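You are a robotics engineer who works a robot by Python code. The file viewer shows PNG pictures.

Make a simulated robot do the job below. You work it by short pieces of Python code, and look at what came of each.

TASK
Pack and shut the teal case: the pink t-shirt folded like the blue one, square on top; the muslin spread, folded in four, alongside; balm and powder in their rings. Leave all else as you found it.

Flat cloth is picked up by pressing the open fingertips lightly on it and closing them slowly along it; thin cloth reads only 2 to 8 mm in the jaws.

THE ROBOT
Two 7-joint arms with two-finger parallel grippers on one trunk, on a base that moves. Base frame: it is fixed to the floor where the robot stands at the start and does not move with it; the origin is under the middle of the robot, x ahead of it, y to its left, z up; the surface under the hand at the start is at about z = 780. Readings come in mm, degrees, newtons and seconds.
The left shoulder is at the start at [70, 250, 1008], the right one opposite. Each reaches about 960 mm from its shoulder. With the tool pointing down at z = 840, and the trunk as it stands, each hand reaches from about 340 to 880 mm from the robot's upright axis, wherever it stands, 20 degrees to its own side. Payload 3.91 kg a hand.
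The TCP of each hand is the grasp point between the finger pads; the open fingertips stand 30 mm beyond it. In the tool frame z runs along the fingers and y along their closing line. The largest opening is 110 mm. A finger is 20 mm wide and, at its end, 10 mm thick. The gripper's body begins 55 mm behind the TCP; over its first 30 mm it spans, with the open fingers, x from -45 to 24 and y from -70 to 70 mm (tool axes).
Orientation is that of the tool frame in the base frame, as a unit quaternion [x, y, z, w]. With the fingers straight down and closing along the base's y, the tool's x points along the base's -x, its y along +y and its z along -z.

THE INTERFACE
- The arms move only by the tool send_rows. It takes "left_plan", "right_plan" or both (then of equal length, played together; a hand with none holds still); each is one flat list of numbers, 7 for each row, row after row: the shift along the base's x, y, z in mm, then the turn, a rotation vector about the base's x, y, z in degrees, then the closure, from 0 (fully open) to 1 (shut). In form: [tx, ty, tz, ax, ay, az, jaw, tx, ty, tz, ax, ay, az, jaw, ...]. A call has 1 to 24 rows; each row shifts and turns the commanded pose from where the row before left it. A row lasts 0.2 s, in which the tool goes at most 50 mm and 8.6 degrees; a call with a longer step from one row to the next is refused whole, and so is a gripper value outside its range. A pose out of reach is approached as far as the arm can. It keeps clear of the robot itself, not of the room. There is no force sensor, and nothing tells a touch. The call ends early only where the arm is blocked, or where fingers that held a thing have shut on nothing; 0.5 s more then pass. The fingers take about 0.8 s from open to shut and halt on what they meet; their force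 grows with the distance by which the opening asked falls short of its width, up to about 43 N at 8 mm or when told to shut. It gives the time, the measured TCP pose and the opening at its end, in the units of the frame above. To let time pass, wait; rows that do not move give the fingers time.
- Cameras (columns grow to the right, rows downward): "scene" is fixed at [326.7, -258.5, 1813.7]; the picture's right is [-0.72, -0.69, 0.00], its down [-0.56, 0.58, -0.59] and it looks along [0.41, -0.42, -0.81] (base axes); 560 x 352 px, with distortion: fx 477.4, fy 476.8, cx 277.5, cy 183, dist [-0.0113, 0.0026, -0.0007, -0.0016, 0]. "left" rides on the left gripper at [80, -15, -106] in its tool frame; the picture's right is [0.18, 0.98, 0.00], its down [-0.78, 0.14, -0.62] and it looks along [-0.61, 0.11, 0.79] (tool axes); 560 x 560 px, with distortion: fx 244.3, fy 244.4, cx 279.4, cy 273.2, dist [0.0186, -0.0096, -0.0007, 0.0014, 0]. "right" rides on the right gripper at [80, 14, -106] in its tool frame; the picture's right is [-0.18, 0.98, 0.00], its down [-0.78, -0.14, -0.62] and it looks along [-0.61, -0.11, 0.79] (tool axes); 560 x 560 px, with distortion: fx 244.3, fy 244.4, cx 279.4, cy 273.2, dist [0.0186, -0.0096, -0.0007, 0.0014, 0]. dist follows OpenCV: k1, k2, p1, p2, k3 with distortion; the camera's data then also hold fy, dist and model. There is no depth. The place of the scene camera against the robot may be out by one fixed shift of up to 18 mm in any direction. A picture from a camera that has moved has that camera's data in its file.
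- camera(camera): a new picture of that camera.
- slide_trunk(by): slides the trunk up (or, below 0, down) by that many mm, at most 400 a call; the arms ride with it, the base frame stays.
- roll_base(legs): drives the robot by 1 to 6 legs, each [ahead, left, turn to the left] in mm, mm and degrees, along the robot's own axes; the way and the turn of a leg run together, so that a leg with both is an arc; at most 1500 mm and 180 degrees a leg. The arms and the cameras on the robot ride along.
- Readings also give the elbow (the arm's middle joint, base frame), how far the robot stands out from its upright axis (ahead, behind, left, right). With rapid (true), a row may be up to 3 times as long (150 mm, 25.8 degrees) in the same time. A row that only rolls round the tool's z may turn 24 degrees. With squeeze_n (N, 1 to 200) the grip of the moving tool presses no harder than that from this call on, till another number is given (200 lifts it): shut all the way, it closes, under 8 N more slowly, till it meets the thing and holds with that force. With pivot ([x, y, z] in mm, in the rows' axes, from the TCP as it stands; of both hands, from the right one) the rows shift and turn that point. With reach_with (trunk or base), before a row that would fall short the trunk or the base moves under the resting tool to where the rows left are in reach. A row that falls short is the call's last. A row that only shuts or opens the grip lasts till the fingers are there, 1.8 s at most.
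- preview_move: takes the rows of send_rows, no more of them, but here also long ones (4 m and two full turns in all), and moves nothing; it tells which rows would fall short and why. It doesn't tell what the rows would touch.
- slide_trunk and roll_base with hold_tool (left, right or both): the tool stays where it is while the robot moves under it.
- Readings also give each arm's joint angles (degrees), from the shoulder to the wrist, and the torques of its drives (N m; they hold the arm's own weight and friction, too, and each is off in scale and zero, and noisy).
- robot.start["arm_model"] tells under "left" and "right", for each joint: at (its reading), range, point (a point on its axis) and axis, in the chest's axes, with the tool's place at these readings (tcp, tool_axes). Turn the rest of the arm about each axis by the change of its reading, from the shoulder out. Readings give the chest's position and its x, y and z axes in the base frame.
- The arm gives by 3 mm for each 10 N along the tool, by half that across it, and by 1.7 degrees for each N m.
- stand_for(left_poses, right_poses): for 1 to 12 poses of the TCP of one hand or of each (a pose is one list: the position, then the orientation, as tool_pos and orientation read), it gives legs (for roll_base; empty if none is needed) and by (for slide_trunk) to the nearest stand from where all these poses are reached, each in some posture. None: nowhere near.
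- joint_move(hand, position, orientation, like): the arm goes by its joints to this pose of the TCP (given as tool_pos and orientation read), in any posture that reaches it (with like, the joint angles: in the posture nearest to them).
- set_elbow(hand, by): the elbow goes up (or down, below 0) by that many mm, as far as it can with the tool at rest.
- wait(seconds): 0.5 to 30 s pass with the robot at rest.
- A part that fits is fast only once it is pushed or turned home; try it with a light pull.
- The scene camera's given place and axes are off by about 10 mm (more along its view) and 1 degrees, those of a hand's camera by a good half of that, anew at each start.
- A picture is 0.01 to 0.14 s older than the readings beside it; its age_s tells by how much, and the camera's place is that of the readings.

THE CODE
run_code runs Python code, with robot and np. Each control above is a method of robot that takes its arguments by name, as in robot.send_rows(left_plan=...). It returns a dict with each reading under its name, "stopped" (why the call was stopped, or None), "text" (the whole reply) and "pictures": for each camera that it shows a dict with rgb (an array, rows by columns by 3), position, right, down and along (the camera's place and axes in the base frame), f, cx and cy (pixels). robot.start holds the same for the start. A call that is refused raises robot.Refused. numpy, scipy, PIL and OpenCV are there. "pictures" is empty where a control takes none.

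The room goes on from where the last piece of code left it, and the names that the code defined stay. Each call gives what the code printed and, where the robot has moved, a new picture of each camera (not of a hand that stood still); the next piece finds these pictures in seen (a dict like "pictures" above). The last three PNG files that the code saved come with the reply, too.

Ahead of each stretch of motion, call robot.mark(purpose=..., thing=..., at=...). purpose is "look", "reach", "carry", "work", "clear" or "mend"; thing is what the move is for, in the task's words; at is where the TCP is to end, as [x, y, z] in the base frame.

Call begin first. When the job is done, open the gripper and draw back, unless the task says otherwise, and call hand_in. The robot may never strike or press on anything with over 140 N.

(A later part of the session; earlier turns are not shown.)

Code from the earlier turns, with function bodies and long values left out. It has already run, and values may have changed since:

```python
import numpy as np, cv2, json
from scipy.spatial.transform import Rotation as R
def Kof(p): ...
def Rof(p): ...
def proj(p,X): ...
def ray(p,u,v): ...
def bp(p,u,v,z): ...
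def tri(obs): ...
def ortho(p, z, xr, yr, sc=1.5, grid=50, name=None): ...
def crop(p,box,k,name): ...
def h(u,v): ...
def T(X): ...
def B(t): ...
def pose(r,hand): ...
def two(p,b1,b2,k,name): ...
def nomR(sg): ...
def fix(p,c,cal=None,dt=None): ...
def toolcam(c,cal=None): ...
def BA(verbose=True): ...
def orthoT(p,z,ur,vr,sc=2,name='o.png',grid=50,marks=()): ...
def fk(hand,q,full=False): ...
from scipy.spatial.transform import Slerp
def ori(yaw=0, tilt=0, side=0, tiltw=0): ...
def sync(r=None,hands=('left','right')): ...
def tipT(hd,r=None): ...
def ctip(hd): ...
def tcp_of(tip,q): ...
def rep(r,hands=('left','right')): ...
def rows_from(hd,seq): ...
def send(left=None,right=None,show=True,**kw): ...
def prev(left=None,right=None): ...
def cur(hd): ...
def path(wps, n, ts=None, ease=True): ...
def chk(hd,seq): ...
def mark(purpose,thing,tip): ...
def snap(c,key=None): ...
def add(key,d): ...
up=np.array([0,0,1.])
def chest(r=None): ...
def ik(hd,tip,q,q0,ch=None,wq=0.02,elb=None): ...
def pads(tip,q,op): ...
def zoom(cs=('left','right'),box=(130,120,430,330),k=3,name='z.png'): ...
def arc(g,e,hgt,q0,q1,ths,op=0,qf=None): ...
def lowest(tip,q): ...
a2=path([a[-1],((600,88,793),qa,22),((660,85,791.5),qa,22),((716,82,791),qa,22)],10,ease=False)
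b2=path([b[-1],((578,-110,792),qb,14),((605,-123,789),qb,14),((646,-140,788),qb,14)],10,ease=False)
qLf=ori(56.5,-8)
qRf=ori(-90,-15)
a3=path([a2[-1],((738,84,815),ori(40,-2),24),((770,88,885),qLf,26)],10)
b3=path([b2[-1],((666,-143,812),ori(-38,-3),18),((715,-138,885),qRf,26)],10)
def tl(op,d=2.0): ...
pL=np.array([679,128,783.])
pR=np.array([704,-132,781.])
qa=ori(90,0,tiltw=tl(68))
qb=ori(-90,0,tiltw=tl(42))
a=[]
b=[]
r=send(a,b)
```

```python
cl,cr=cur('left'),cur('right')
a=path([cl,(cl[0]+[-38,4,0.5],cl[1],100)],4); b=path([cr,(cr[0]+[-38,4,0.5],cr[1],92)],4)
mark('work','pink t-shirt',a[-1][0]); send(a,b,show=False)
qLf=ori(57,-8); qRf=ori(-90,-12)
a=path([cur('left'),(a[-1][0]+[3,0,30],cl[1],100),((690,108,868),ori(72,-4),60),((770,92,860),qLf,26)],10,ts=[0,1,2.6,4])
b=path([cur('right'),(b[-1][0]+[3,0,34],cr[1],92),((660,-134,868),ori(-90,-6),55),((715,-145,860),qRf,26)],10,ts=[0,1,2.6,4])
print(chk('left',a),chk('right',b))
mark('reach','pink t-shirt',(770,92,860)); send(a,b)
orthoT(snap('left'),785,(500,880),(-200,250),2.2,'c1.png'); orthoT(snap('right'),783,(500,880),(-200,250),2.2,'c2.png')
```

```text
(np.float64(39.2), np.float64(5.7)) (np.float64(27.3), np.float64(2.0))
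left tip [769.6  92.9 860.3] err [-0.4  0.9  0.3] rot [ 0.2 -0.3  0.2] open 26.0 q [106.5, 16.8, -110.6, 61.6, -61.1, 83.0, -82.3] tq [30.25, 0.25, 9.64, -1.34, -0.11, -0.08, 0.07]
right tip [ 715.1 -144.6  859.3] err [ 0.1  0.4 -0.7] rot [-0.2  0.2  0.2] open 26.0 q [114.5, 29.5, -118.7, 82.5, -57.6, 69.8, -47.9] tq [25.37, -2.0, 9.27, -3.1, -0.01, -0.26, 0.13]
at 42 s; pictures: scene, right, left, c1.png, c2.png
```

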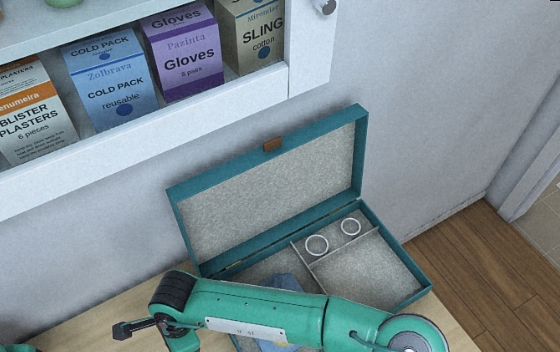

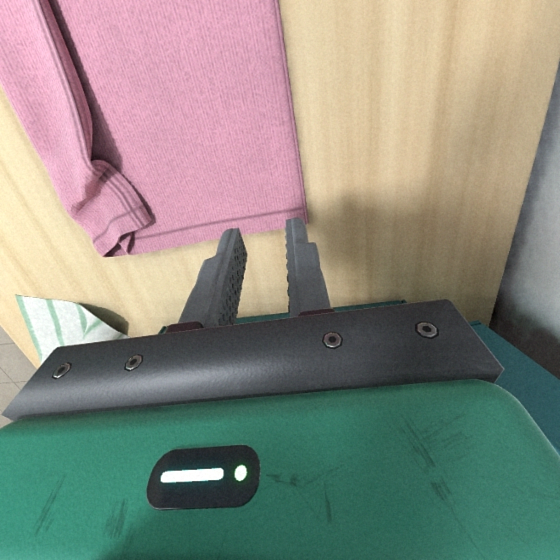

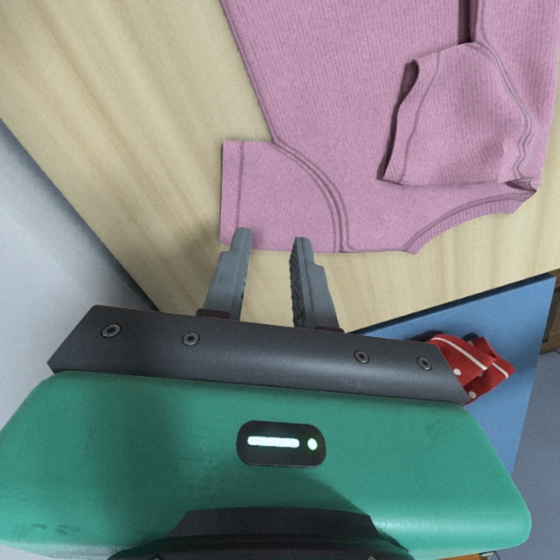

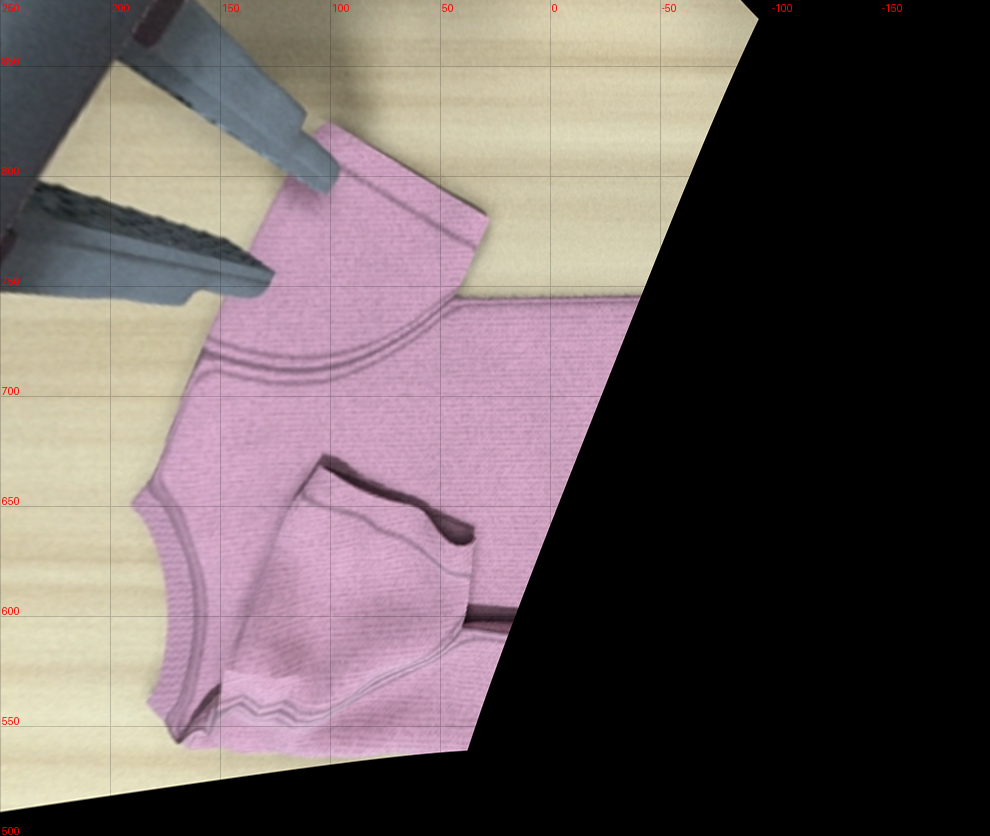

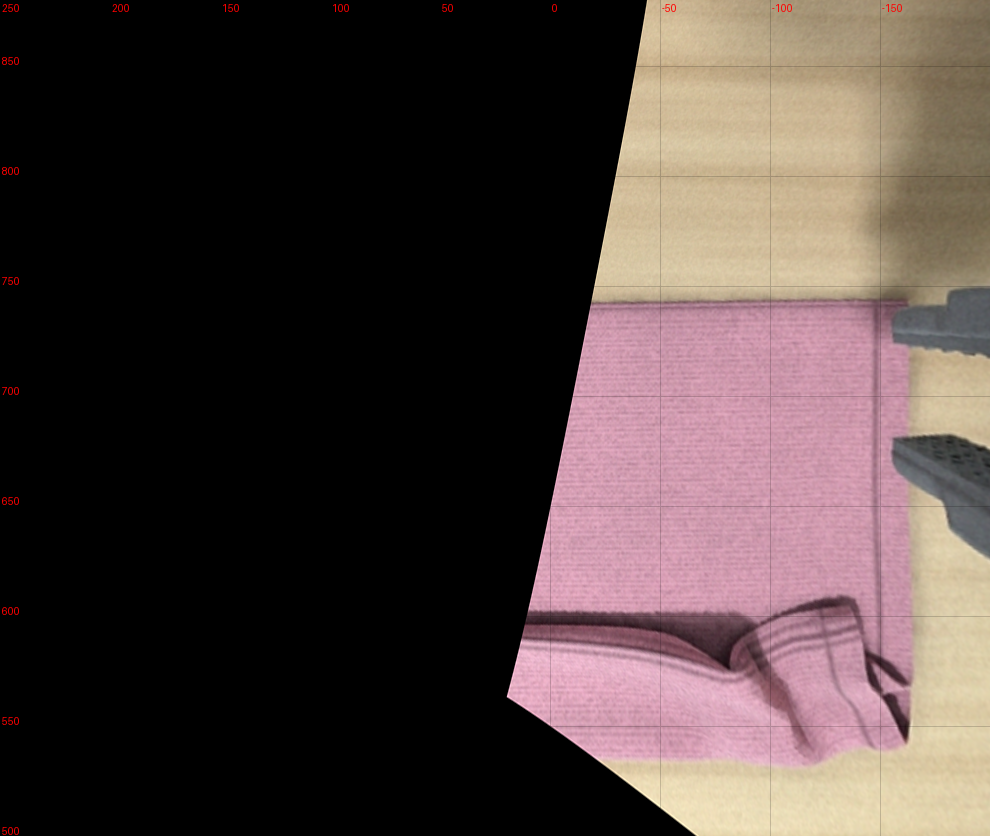

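```python
qLf=ori(59.5,-8); qRf=ori(-90,-10); dL=np.array([0.862,-0.507,0]); dR=np.array([1.,0,0])
gL=np.array([806,70.5,0])-19*dL; gL[2]=783.5; gR=np.array([725,-148,780.8])
a=path([cur('left'),(gL+16*up,qLf,24)],5)+[(gL+z*up,qLf,24) for z in(8,3,0,0)]
b=path([cur('right'),(gR+16*up,qRf,24)],5)+[(gR+z*up,qRf,24) for z in(8,3,0,0)]
mark('reach','pink t-shirt',gL); r=send(a,b)
def pinch(hands,ops,shift):
    # hands: dict hand->direction in which the TCP moves per mm of closing; keeps about 2.3 mm of press
    seq={}
    for hd in hands:
        tip,q,o0=cur(hd); dz=tipT(hd)[2]-tip[2]; print(hd,'press',round(dz,1))
        if dz<1.2: print('no contact'); return None
        seq[hd]=[(tip+up*(dz-2.3)+np.asarray(shift[hd],float)*(o0-max(o,4)),q,o) for o in ops]
    return send(seq.get('left'),seq.get('right'))
mark('work','pink t-shirt',gL-10*dL)
pinch(('left','right'),[20,16,12,0,0],{'left':-0.5*dL,'right':-0.5*dR})
zoom(box=(170,150,370,320))
```

```text
left tip [789.2  81.  786.9] err [-0.4  0.9  3.4] rot [-0.1 -0.3  0.2] open 22.9 q [100.3, 13.2, -112.8, 55.8, -62.2, 77.6, -82.8] tq [25.11, -0.93, 6.89, -1.04, -0.02, 0.11, 0.08]
right tip [ 725.5 -147.6  784.4] err [0.5 0.4 3.6] rot [ 0.2 -0.2  0. ] open 23.1 q [109.0, 27.6, -122.0, 80.8, -60.9, 64.0, -48.6] tq [20.68, -2.92, 6.58, -1.89, 0.01, -0.15, 0.05]
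left press 3.4
right press 3.6
left tip [781.   86.3 787.3] err [0.  1.1 2.7] rot [-0.3 -0.3  0.2] open 4.2 q [100.9, 15.1, -112.8, 59.2, -62.5, 76.8, -81.6] tq [25.49, -0.23, 7.39, -1.03, -0.07, 0.46, 0.07]
right tip [ 716.  -146.8  784.6] err [1.  1.2 2.6] rot [-0.1 -0.   0. ] open 3.9 q [109.7, 28.1, -122.3, 83.0, -61.5, 63.6, -47.1] tq [22.28, -1.74, 6.81, -1.73, 0.07, 0.19, 0.09]
at 45 s; pictures: scene, right, left, z.png
```

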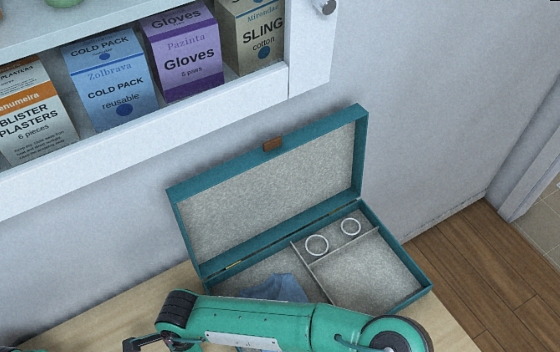

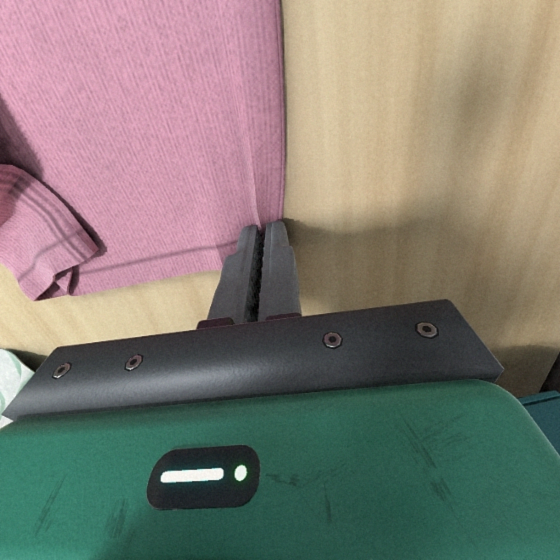

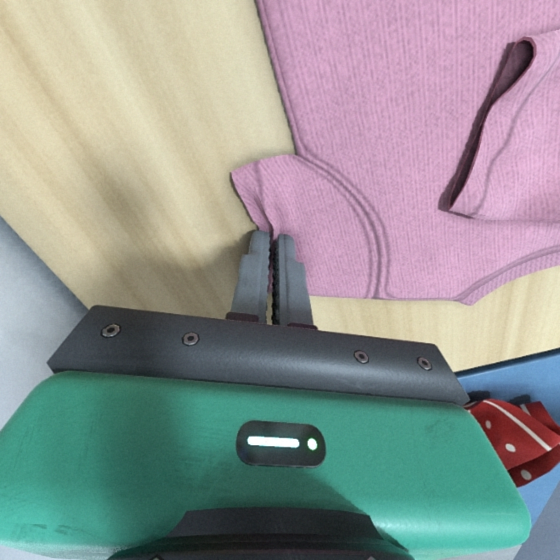

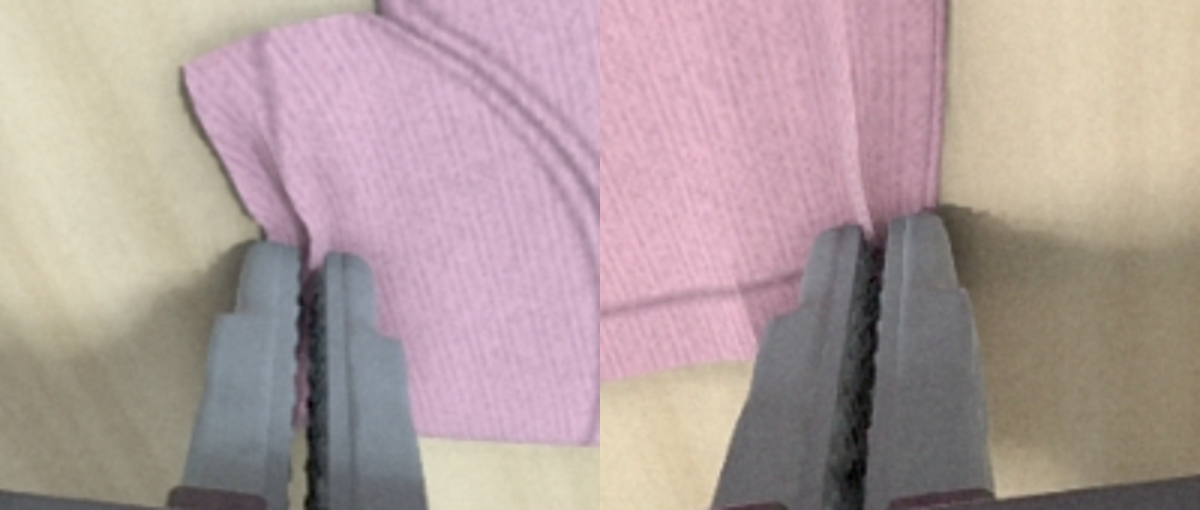

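```python
g1=tipT('left')+[0,-1,0]; g2=tipT('right')+[-1,-1,0]
eL=np.array([591,86,803.]); eR=np.array([655,-148,798.])
qLe=ori(118,-8,tiltw=26); qRe=ori(-90,-10,tiltw=26)
ths=[8,20,33,46,59,72,85,98,111,124,137,150,163,174,180]
def arc2(g,e,hgt,q0,q1,ths,op=0):
    g=np.asarray(g,float);e=np.asarray(e,float); sl=Slerp([0,1],R.concatenate([q0,q1])); out=[]
    for th in np.radians(ths):
        s=0.5*(1-np.cos(th))/2+0.5*th/np.pi; out.append((g+(e-g)*s+up*hgt*np.sin(th),sl(min(1,th/np.radians(170))),op))
    return out
a=arc2(g1,eL,72,qLf,qLe,ths); b=arc2(g2,eR,24,qRf,qRe,ths)
print(chk('left',a),chk('right',b),lowest(eL,qLe),lowest(eR,qRe)); r=prev(a,b)
if 'every row' in r['text']:
    mark('work','pink t-shirt',eL); send(a,b)
    orthoT(snap('left'),788,(500,760),(-200,250),2.2,'c1.png'); orthoT(snap('right'),786,(500,760),(-200,250),2.2,'c2.png')
```

```text
(np.float64(20.3), np.float64(4.9)) (np.float64(7.4), np.float64(2.0)) 834.3 835.5
every row is in reach
left tip [590.4  86.7 803.6] err [-0.6  0.7  0.6] rot [-0.2 -0.1  0. ] open 3.9 q [119.7, 29.9, -125.2, 125.7, -114.5, 55.4, 41.3] tq [19.81, -1.55, 9.03, -1.13, -0.69, 0.01, 0.09]
right tip [ 655.4 -147.3  797.5] err [ 0.4  0.7 -0.5] rot [ 0.  -0.1  0.1] open 3.6 q [116.5, 39.1, -125.2, 114.8, -103.8, 48.3, -11.8] tq [20.98, -4.08, 9.45, -2.03, -0.27, -0.22, 0.06]
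at 49 s; pictures: scene, right, left, c1.png, c2.png
```

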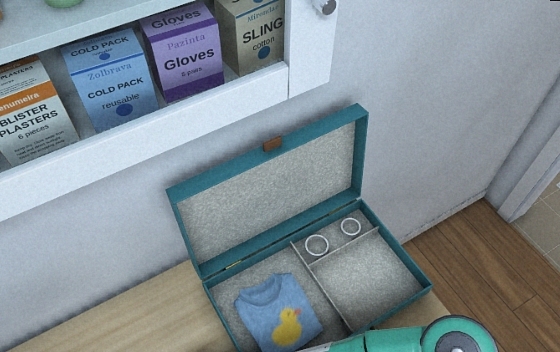

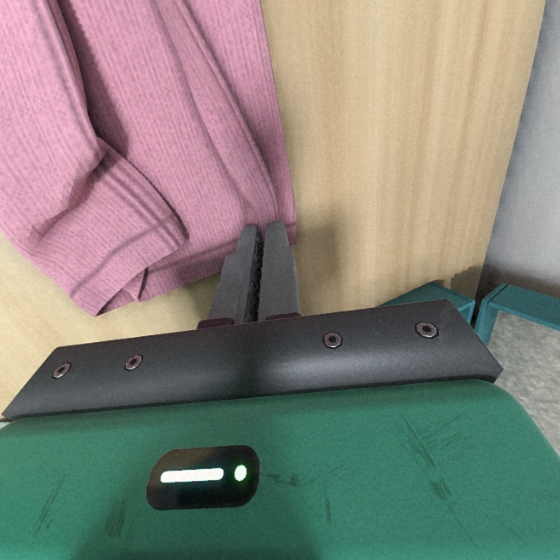

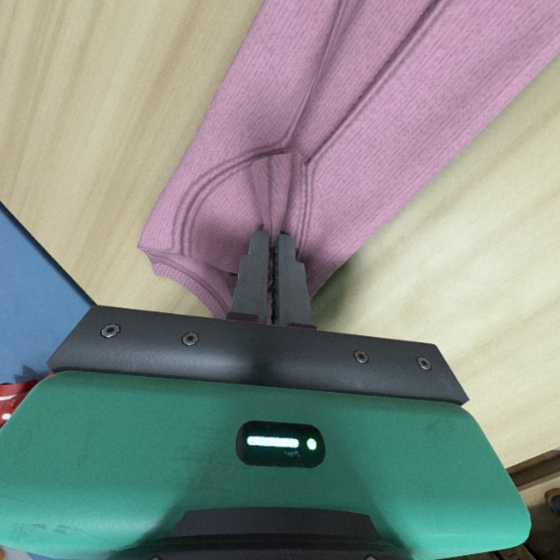

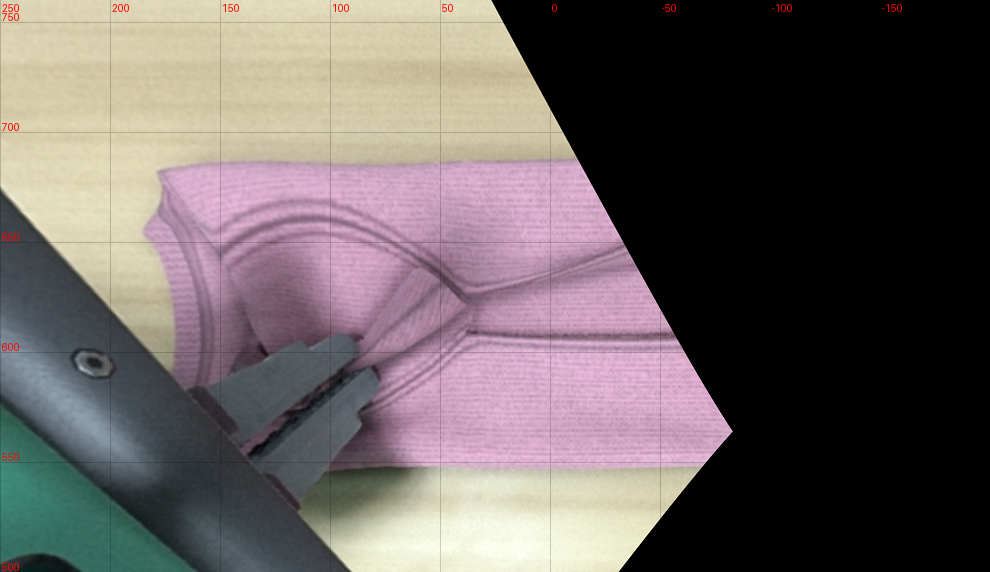

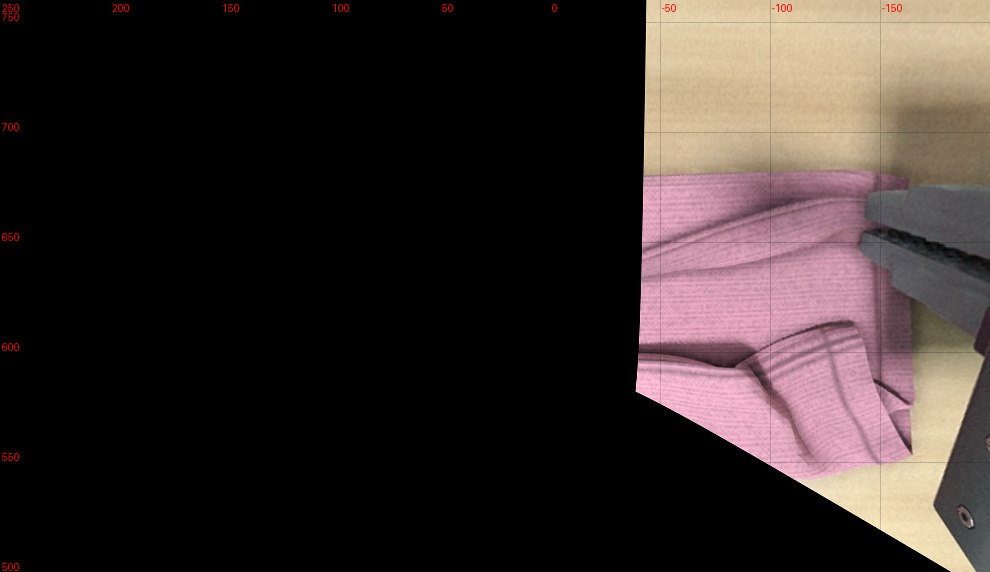

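```python
fL=np.array([-0.88,-0.47,0])
q1=ori(118,-4,tiltw=4); q2=ori(-90,-4,tiltw=4)
a=[(eL+4*fL+[0,0,-1],ori(118,-7,tiltw=20),14),(eL+8*fL+[0,0,-3],ori(118,-6,tiltw=13),14),(eL+15*fL+[0,0,-5],ori(118,-5,tiltw=7),14),(eL+24*fL+[0,0,-6],q1,14),(eL+33*fL+[0,0,-6],q1,14),(eL+40*fL+[0,0,-2],q1,14)]
b=[(eR+[-4,0,-2],ori(-90,-9,tiltw=20),14),(eR+[-8,0,-4],ori(-90,-7,tiltw=13),14),(eR+[-14,0,-6],ori(-90,-5,tiltw=7),14),(eR+[-21,0,-7],q2,14),(eR+[-28,0,-7],q2,14),(eR+[-34,0,-3],q2,14)]
a2=path([a[-1],(a[-1][0]+[-4,0,35],ori(112,-2,tiltw=2),20),((560,110,920),ori(60,0),40),((560,150,985),ori(15,0),60)],17,ts=[0,1,3,5])
b2=path([b[-1],(b[-1][0]+[-3,0,35],ori(-96,-2,tiltw=2),18),((616,-140,880),ori(-140,0),26),((612,-135,885),ori(-180,0),26)],17,ts=[0,1,3,5])
print(chk('left',a+a2),chk('right',b+b2)); r=prev(a+a2,b+b2)
if 'every row' in r['text'] and max(chk('right',b+b2)[1],chk('left',a+a2)[1])<8.6:
    mark('clear','pink t-shirt',a2[-1][0]); send(a+a2,b+b2)
    orthoT(snap('left'),788,(480,760),(-220,250),2.2,'c1.png'); orthoT(snap('right'),786,(480,760),(-220,250),2.2,'c2.png')
```

```text
(np.float64(19.1), np.float64(9.6)) (np.float64(11.2), np.float64(8.1))
every row is in reach
at 49 s; pictures: scene
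```

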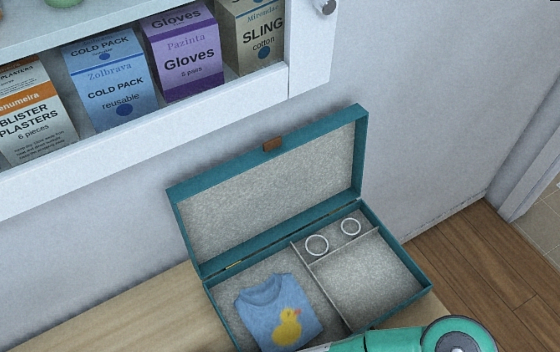

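```python
def split(seqs):
    out={hd:[] for hd in seqs}; last={hd:cur(hd) for hd in seqs}
    for i in range(len(next(iter(seqs.values())))):
        k=1
        for hd in seqs:
            p0,q0,_=last[hd]; p1,q1,_=seqs[hd][i]
            k=max(k,int(np.ceil(np.linalg.norm(tcp_of(np.asarray(p1,float),q1)-tcp_of(np.asarray(p0,float),q0))/49)),int(np.ceil(np.degrees((q1*q0.inv()).magnitude())/8.5)))
        for hd in seqs:
            p0,q0,o0=last[hd]; p1,q1,o1=seqs[hd][i]; sl=Slerp([0,1],R.concatenate([q0,q1]))
            for j in range(1,k+1): s=j/k; out[hd].append((np.asarray(p0,float)*(1-s)+np.asarray(p1,float)*s,sl(s),o1 if (o1==0 or o0==0) else o0*(1-s)+o1*s))
            last[hd]=seqs[hd][i]
    return out
def go(left=None,right=None,m=None,**kw):
    s=split({k:v for k,v in(('left',left),('right',right)) if v is not None})
    r=prev(s.get('left'),s.get('right'))
    if 'every row' not in r['text']: raise RuntimeError('not in reach')
    if m: mark(*m)
    return send(s.get('left'),s.get('right'),**kw)
a2=path([a[-1],(a[-1][0]+[-4,0,35],ori(108,-2,tiltw=2),20),((560,110,920),ori(62,0),40),((560,150,985),ori(22,0),60)],17,ts=[0,1,3,5])
go(a+a2,b+b2,('clear','pink t-shirt',a2[-1][0]))
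orthoT(snap('left'),788,(480,760),(-220,250),2.2,'c1.png'); orthoT(snap('right'),786,(480,760),(-220,250),2.2,'c2.png')
```

```text
every row is in reach
left tip [558.4 151.3 984.8] err [-1.6  1.3 -0.2] rot [ 0.  -0.3 -0.2] open 61.1 q [123.1, 38.4, -100.9, 106.9, -63.1, 92.3, -91.1] tq [20.55, -2.7, 10.5, -1.81, -0.26, 0.06, 0.15]
right tip [ 612.7 -133.4  884.5] err [ 0.7  1.6 -0.5] rot [-0.1  0.2  0.1] open 26.5 q [128.8, 26.8, -127.2, 101.3, -57.8, 69.6, 56.4] tq [21.39, -2.23, 8.59, -4.32, -0.09, 0.0, 0.04]
at 54 s; pictures: scene, right, left, c1.png, c2.png
```

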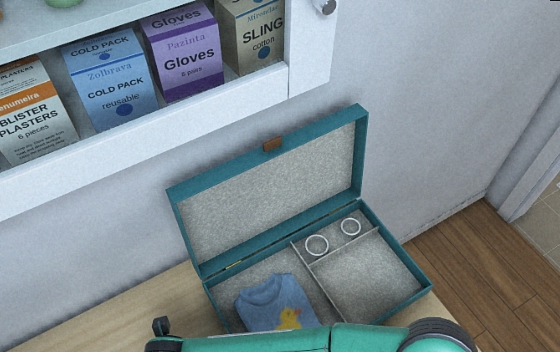

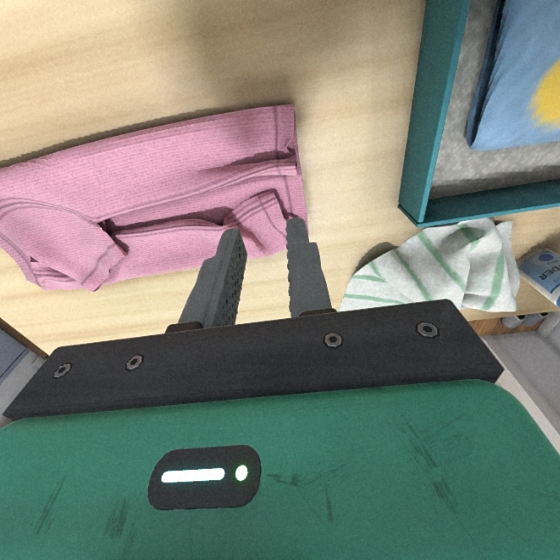

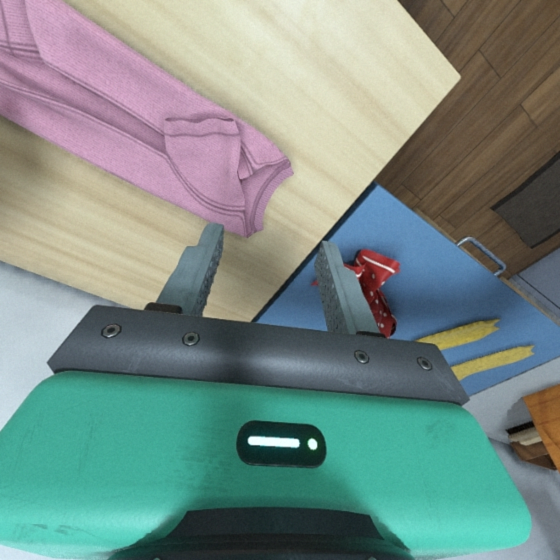

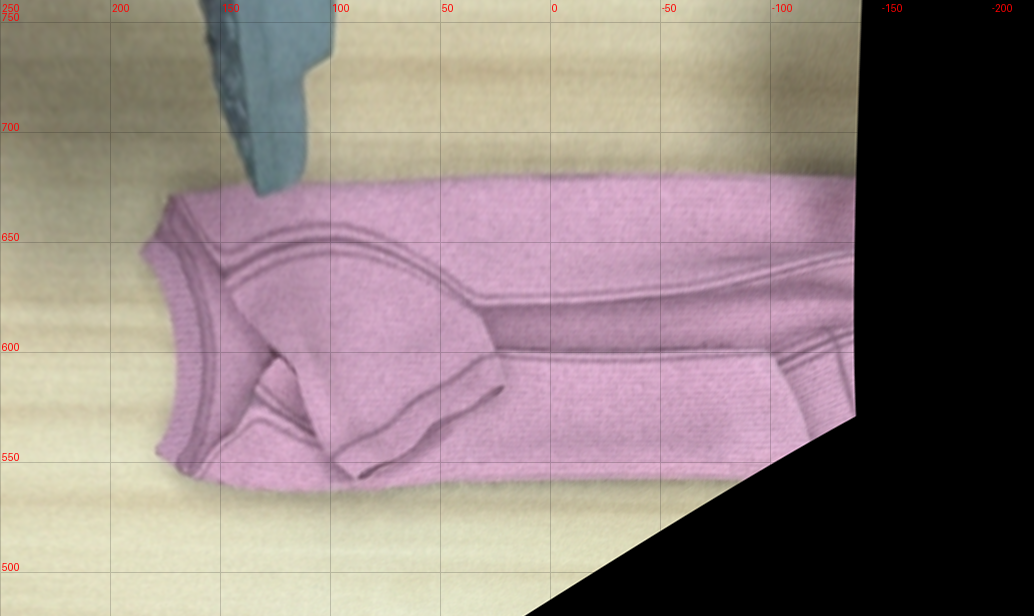

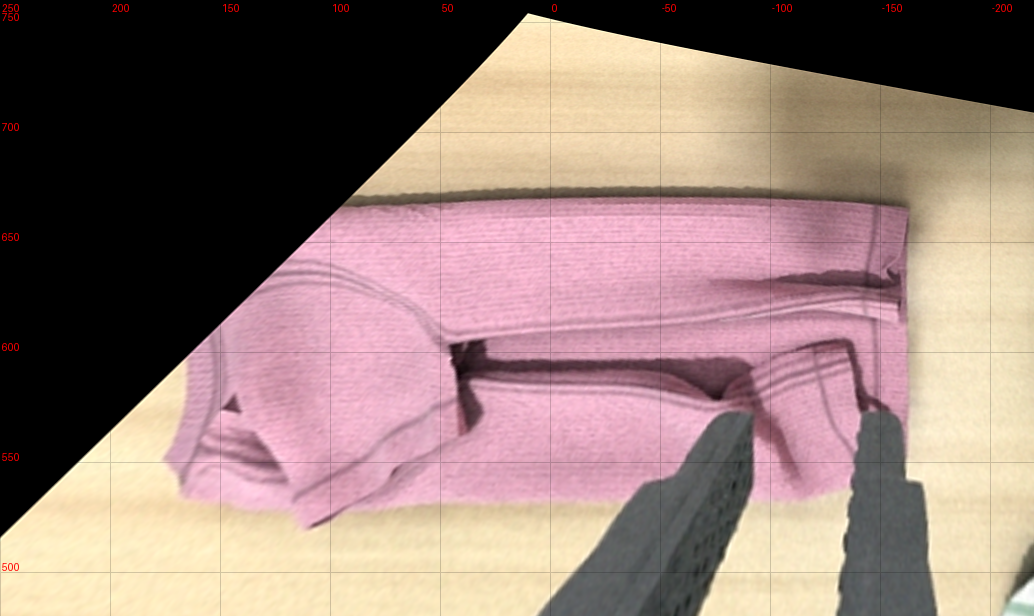

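```python
qh=ori(-180,0,side=-2); gR=np.array([611,-141,780.5])
qV=ori(-45,10)
b=path([cur('right'),(gR+22*up,qh,28)],6)+[(gR+z*up,qh,28) for z in(13,7,2,0,0)]
a=path([cur('left'),((500,390,975),qV,60)],11)
go(a,b,('reach','pink t-shirt',gR))
mark('work','pink t-shirt',gR+[0,8,0])
pinch(('right',),[23,18,13,0,0],{'right':(0,0.35,0)})
zoom(('right',),box=(150,120,390,330),k=4)
```

```text
left hand would fall short: row 10, 11 (row 10: joint 7 at its end (1 is at the shoulder); short by 6.0 mm and 2.0 degrees; another posture of the arm reaches the last pose; with reach_with the robot looks for a place from which the rows are in reach)
Traceback (most recent call last):
  File "code35", line 5, in <module>
    go(a,b,('reach','pink t-shirt',gR))
    ~~^^^^^^^^^^^^^^^^^^^^^^^^^^^^^^^^^
  File "code34", line 16, in go
    if 'every row' not in r['text']: raise RuntimeError('not in reach')
                                     ^^^^^^^^^^^^^^^^^^^^^^^^^^^^^^^^^^
RuntimeError: not in reach
at 54 s; pictures: scene
```

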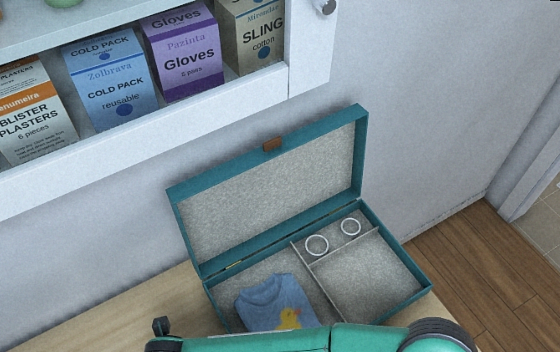

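```python
qV=ori(-22,0,side=15)
a=path([cur('left'),((480,350,975),qV,60)],11)
go(a,b,('reach','pink t-shirt',gR))
mark('work','pink t-shirt',gR+[0,8,0])
pinch(('right',),[23,18,13,0,0],{'right':(0,0.35,0)})
zoom(('right',),box=(150,120,390,330),k=4)
```

```text
every row is in reach
left tip [479.3 350.5 975.5] err [-0.7  0.5  0.5] rot [-0.2  0.   0.1] open 61.1 q [118.5, 76.8, -91.9, 117.9, -60.7, 98.5, -154.6] tq [11.96, -6.14, 10.25, -1.29, 0.13, -0.18, 0.2]
right tip [ 611.8 -139.1  784. ] err [0.8 1.9 3.5] rot [-0.4  0.1  0. ] open 26.5 q [116.1, 30.3, -125.0, 103.8, -70.8, 63.9, 61.7] tq [18.75, -3.11, 6.24, -2.23, -0.29, -0.37, 0.07]
right press 3.5
right tip [ 612.3 -131.2  784.2] err [1.3 1.4 2.5] rot [-0.4 -0.1 -0.2] open 3.9 q [116.0, 29.3, -124.6, 103.6, -70.8, 63.9, 62.7] tq [19.28, -3.29, 7.68, -2.09, 0.06, -0.38, 0.05]
at 58 s; pictures: scene, right, left, z.png
```

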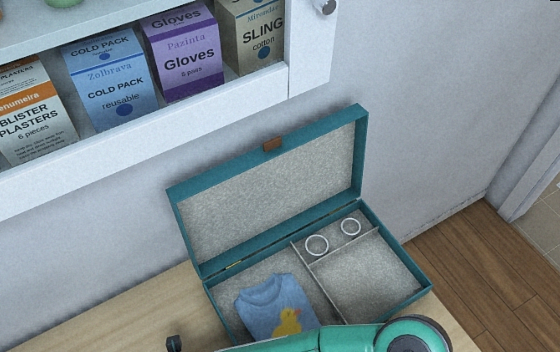

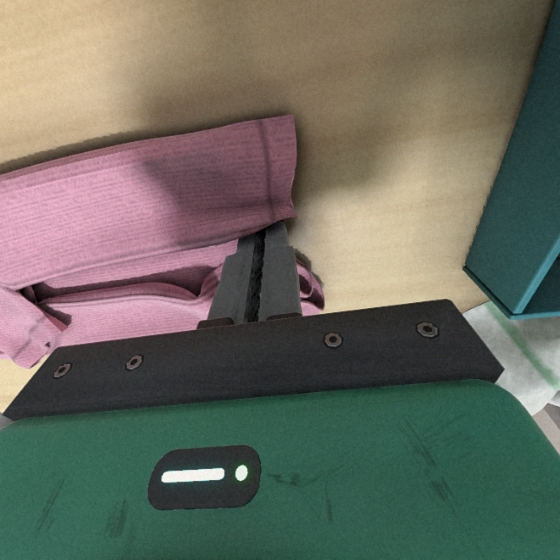

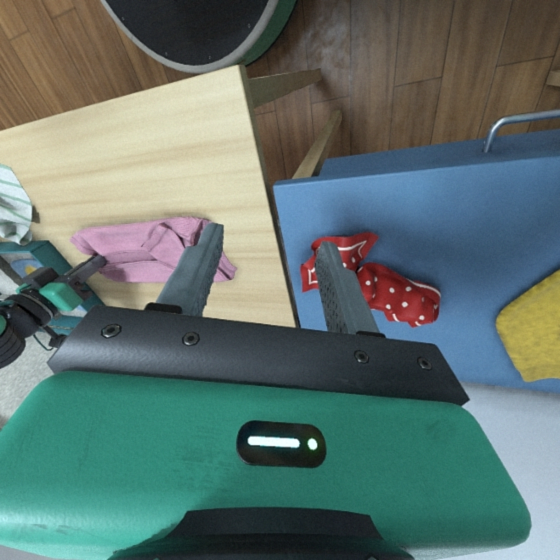

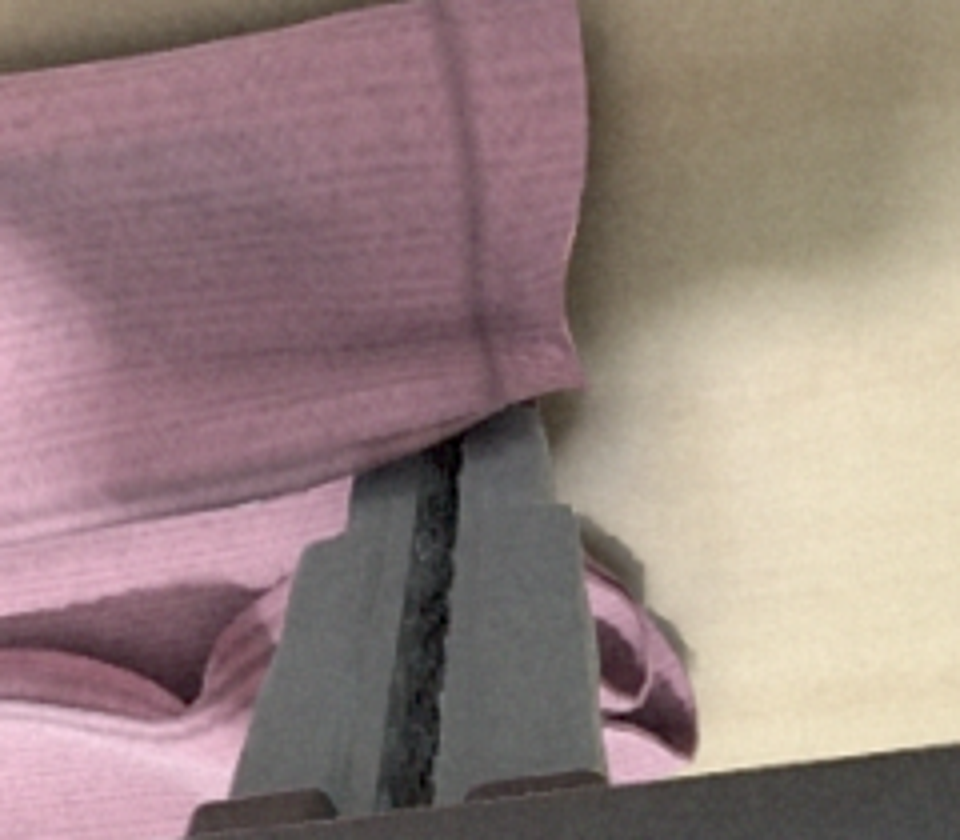

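```python
g2=tipT('right')+[-1,-1,0]; eR=np.array([609,142,813.]); qRe=ori(-180,0,side=26)
ths=[6,15,25,36,47,58,69,80,91,102,113,124,135,145,152]
b=arc2(g2,eR,112,qh,qRe,ths)
go(right=b,m=('work','pink t-shirt',eR))
orthoT(snap('right'),786,(480,760),(-100,280),2.4,'c2.png'); crop(snap('left'),(40,170,280,330),4,'c1.png')
```

```text
every row is in reach
right tip [610.1 114.6 862.2] err [ 0.8  1.9 -0.3] rot [-0.1  0.  -0. ] open 3.6 q [117.0, -15.9, -119.2, 65.9, -58.0, 92.8, 68.6] tq [23.42, 6.02, 7.08, -5.39, -0.43, 0.44, 0.13]
at 62 s; pictures: scene, right, c2.png, c1.png
```

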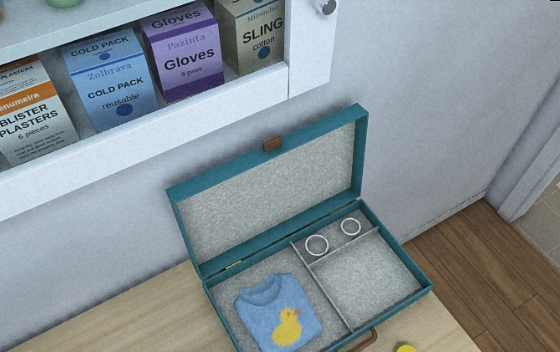

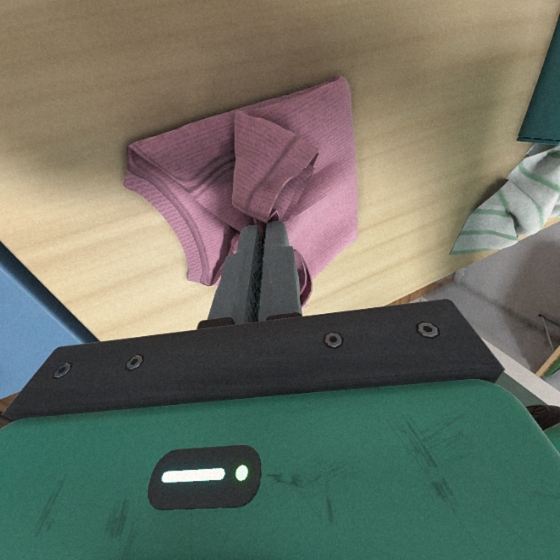

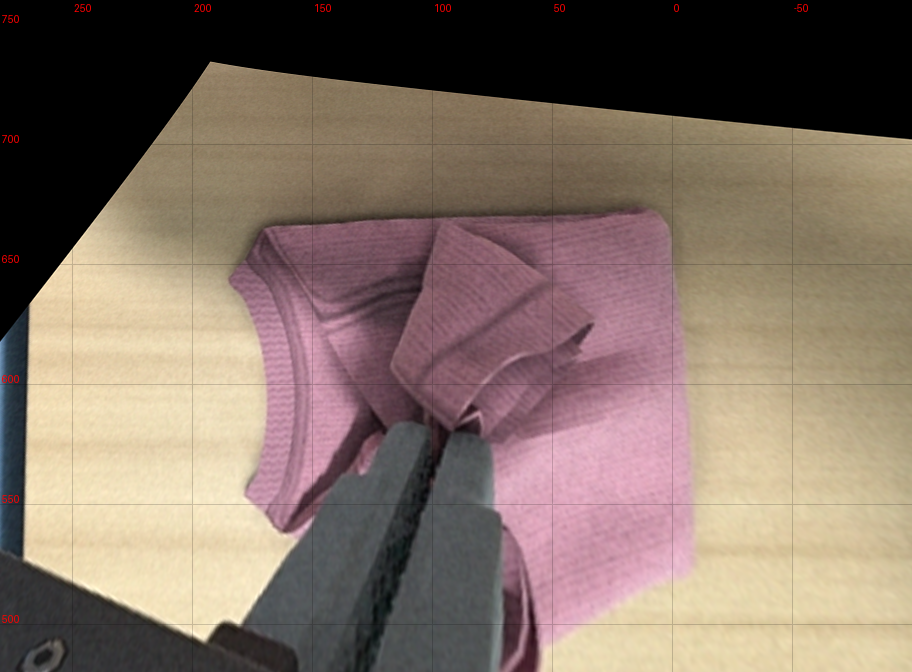

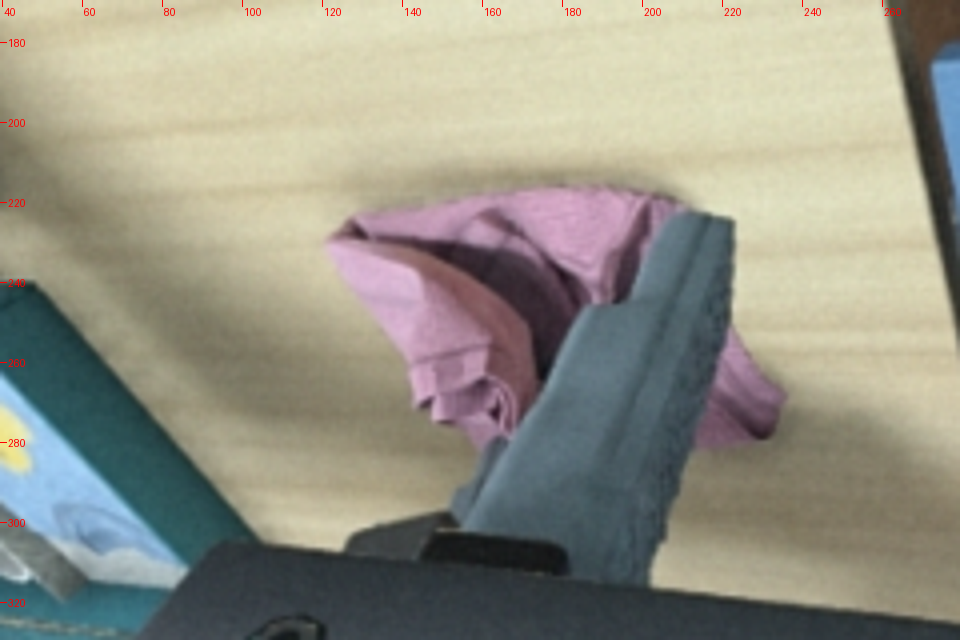

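```python
eR=np.array([608,146,809.])
b=path([cur('right'),((608,133,838),ori(-180,0,side=25),0),(eR,ori(-180,0,side=24),0)],5)
b+=[(eR+[0,4,-2],ori(-180,0,side=19),14),(eR+[0,9,-5],ori(-180,0,side=13),14),(eR+[0,16,-8],ori(-180,0,side=7),14),(eR+[0,25,-11],ori(-180,0,side=4),14),(eR+[0,34,-13],ori(-180,0,side=4),14),(eR+[0,43,-12],ori(-180,0,side=4),14)]
b2=path([b[-1],((608,194,830),ori(-180,0,side=3),18),((600,130,885),ori(-180,0),30),((600,30,890),ori(-180,0),44)],9,ts=[0,1,2.3,4])
r=prev(right=b+b2)
go(right=b,m=('work','pink t-shirt',eR),show=False); go(right=b2,m=('reach','pink t-shirt',b2[-1][0]))
orthoT(snap('right'),790,(480,760),(-100,280),2.4,'c2.png'); crop(snap('left'),(80,170,280,310),5,'c1.png')
```

```text
every row is in reach
every row is in reach
every row is in reach
right tip [600.7  30.6 889.7] err [ 0.7  0.6 -0.3] rot [ 0.1 -0.  -0.1] open 44.7 q [116.4, 11.7, -108.2, 91.2, -64.0, 78.1, 72.2] tq [23.54, 0.85, 9.24, -3.93, -0.07, 0.0, 0.09]
at 68 s; pictures: scene, right, c2.png, c1.png
```

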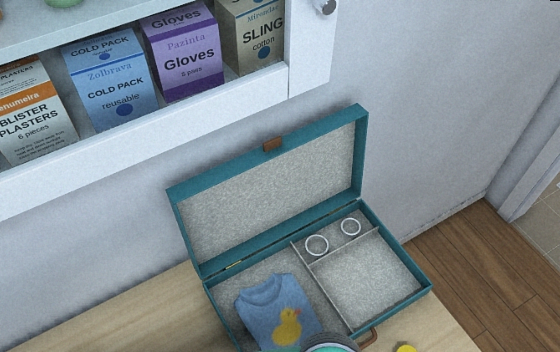

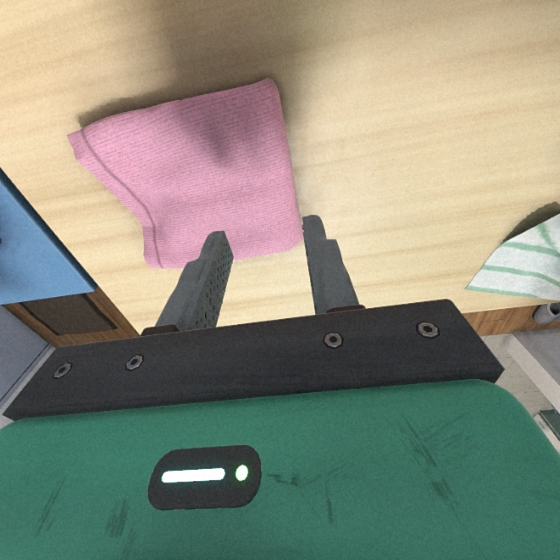

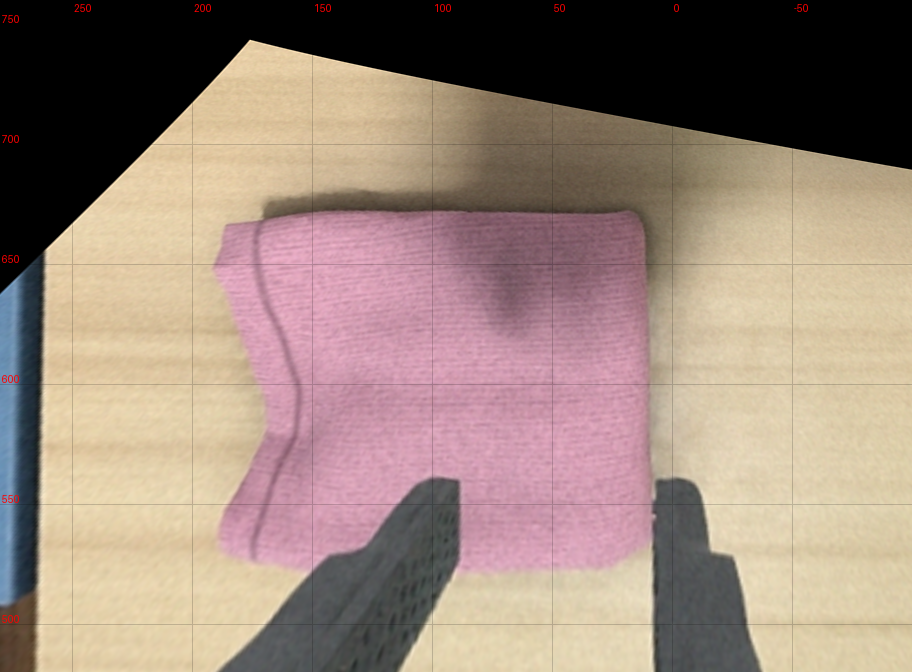

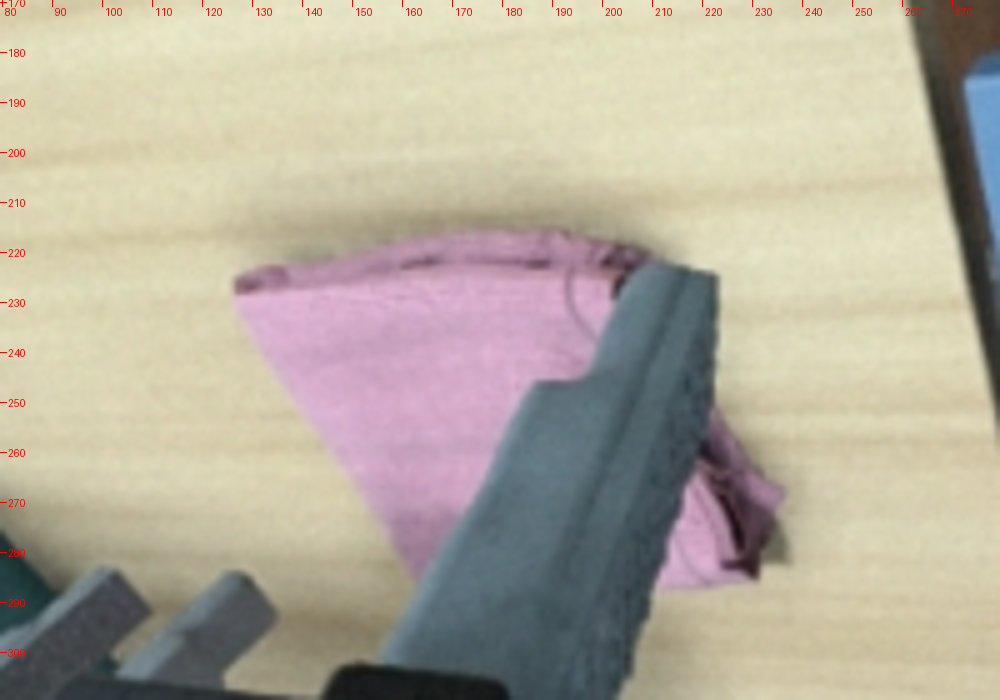

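```python
def nosepose(op,side,zlow,vin=42,u=604):
    s=np.radians(side); yd=np.array([0,np.cos(s),-np.sin(s)]); Pin=np.array([u,vin,zlow+5*abs(np.sin(s))])
    return (Pin-yd*(op/2+5),ori(-180,0,side=side),op)
w=nosepose(34,-5,785,41)
b=path([cur('right'),(w[0]+26*up,w[1],34)],5)+[(w[0]+z*up,w[1],34) for z in(16,8,3,0,0)]
go(right=b,m=('reach','pink t-shirt',w[0]))
zoom(('right',),box=(130,60,390,330),k=3.5.__int__())
```

```text
every row is in reach
right tip [604.8  19.8 786.4] err [0.8 0.7 2.9] rot [ 0.1 -0.1 -0.1] open 34.3 q [107.7, 14.8, -112.4, 95.4, -72.5, 66.5, 73.7] tq [19.76, -0.71, 6.81, -0.46, 0.01, -0.11, 0.07]
at 70 s; pictures: scene, right, z.png
```

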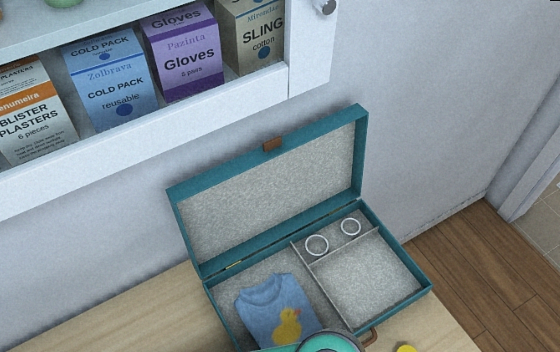

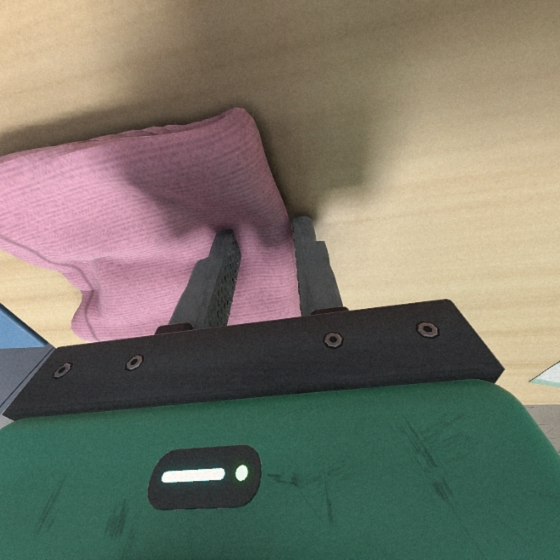

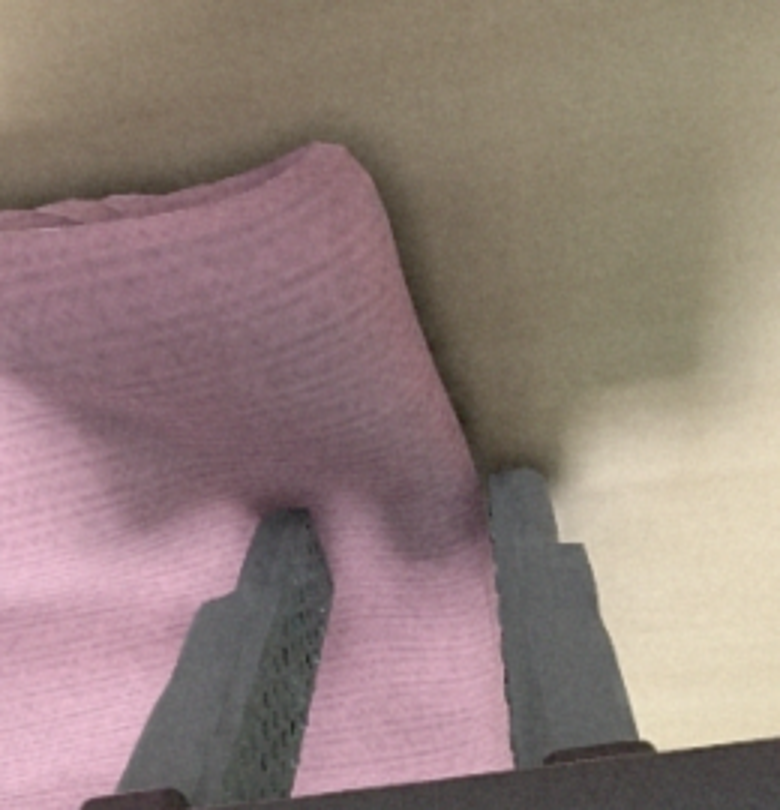

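```python
b=[nosepose(o,s,786,41) for o,s in[(30,-4),(27,-1),(24,3),(21,8),(18,13),(14,18)]]
w=nosepose(10,21,786.5,41); b+=[(w[0],w[1],0)]*2
go(right=b,m=('work','pink t-shirt',w[0]))
zoom(('right',),box=(130,60,390,330),k=3); crop(snap('left'),(80,170,280,310),5,'c1.png')
```

```text
every row is in reach
right tip [604.5  32.4 793.1] err [0.5 0.8 1.2] rot [-0.1 -0.1 -0.2] open 5.2 q [111.2, -2.9, -118.5, 82.5, -68.7, 85.9, 75.2] tq [22.71, 2.44, 7.1, -3.07, -0.03, -0.02, 0.14]
at 72 s; pictures: scene, right, z.png, c1.png
```

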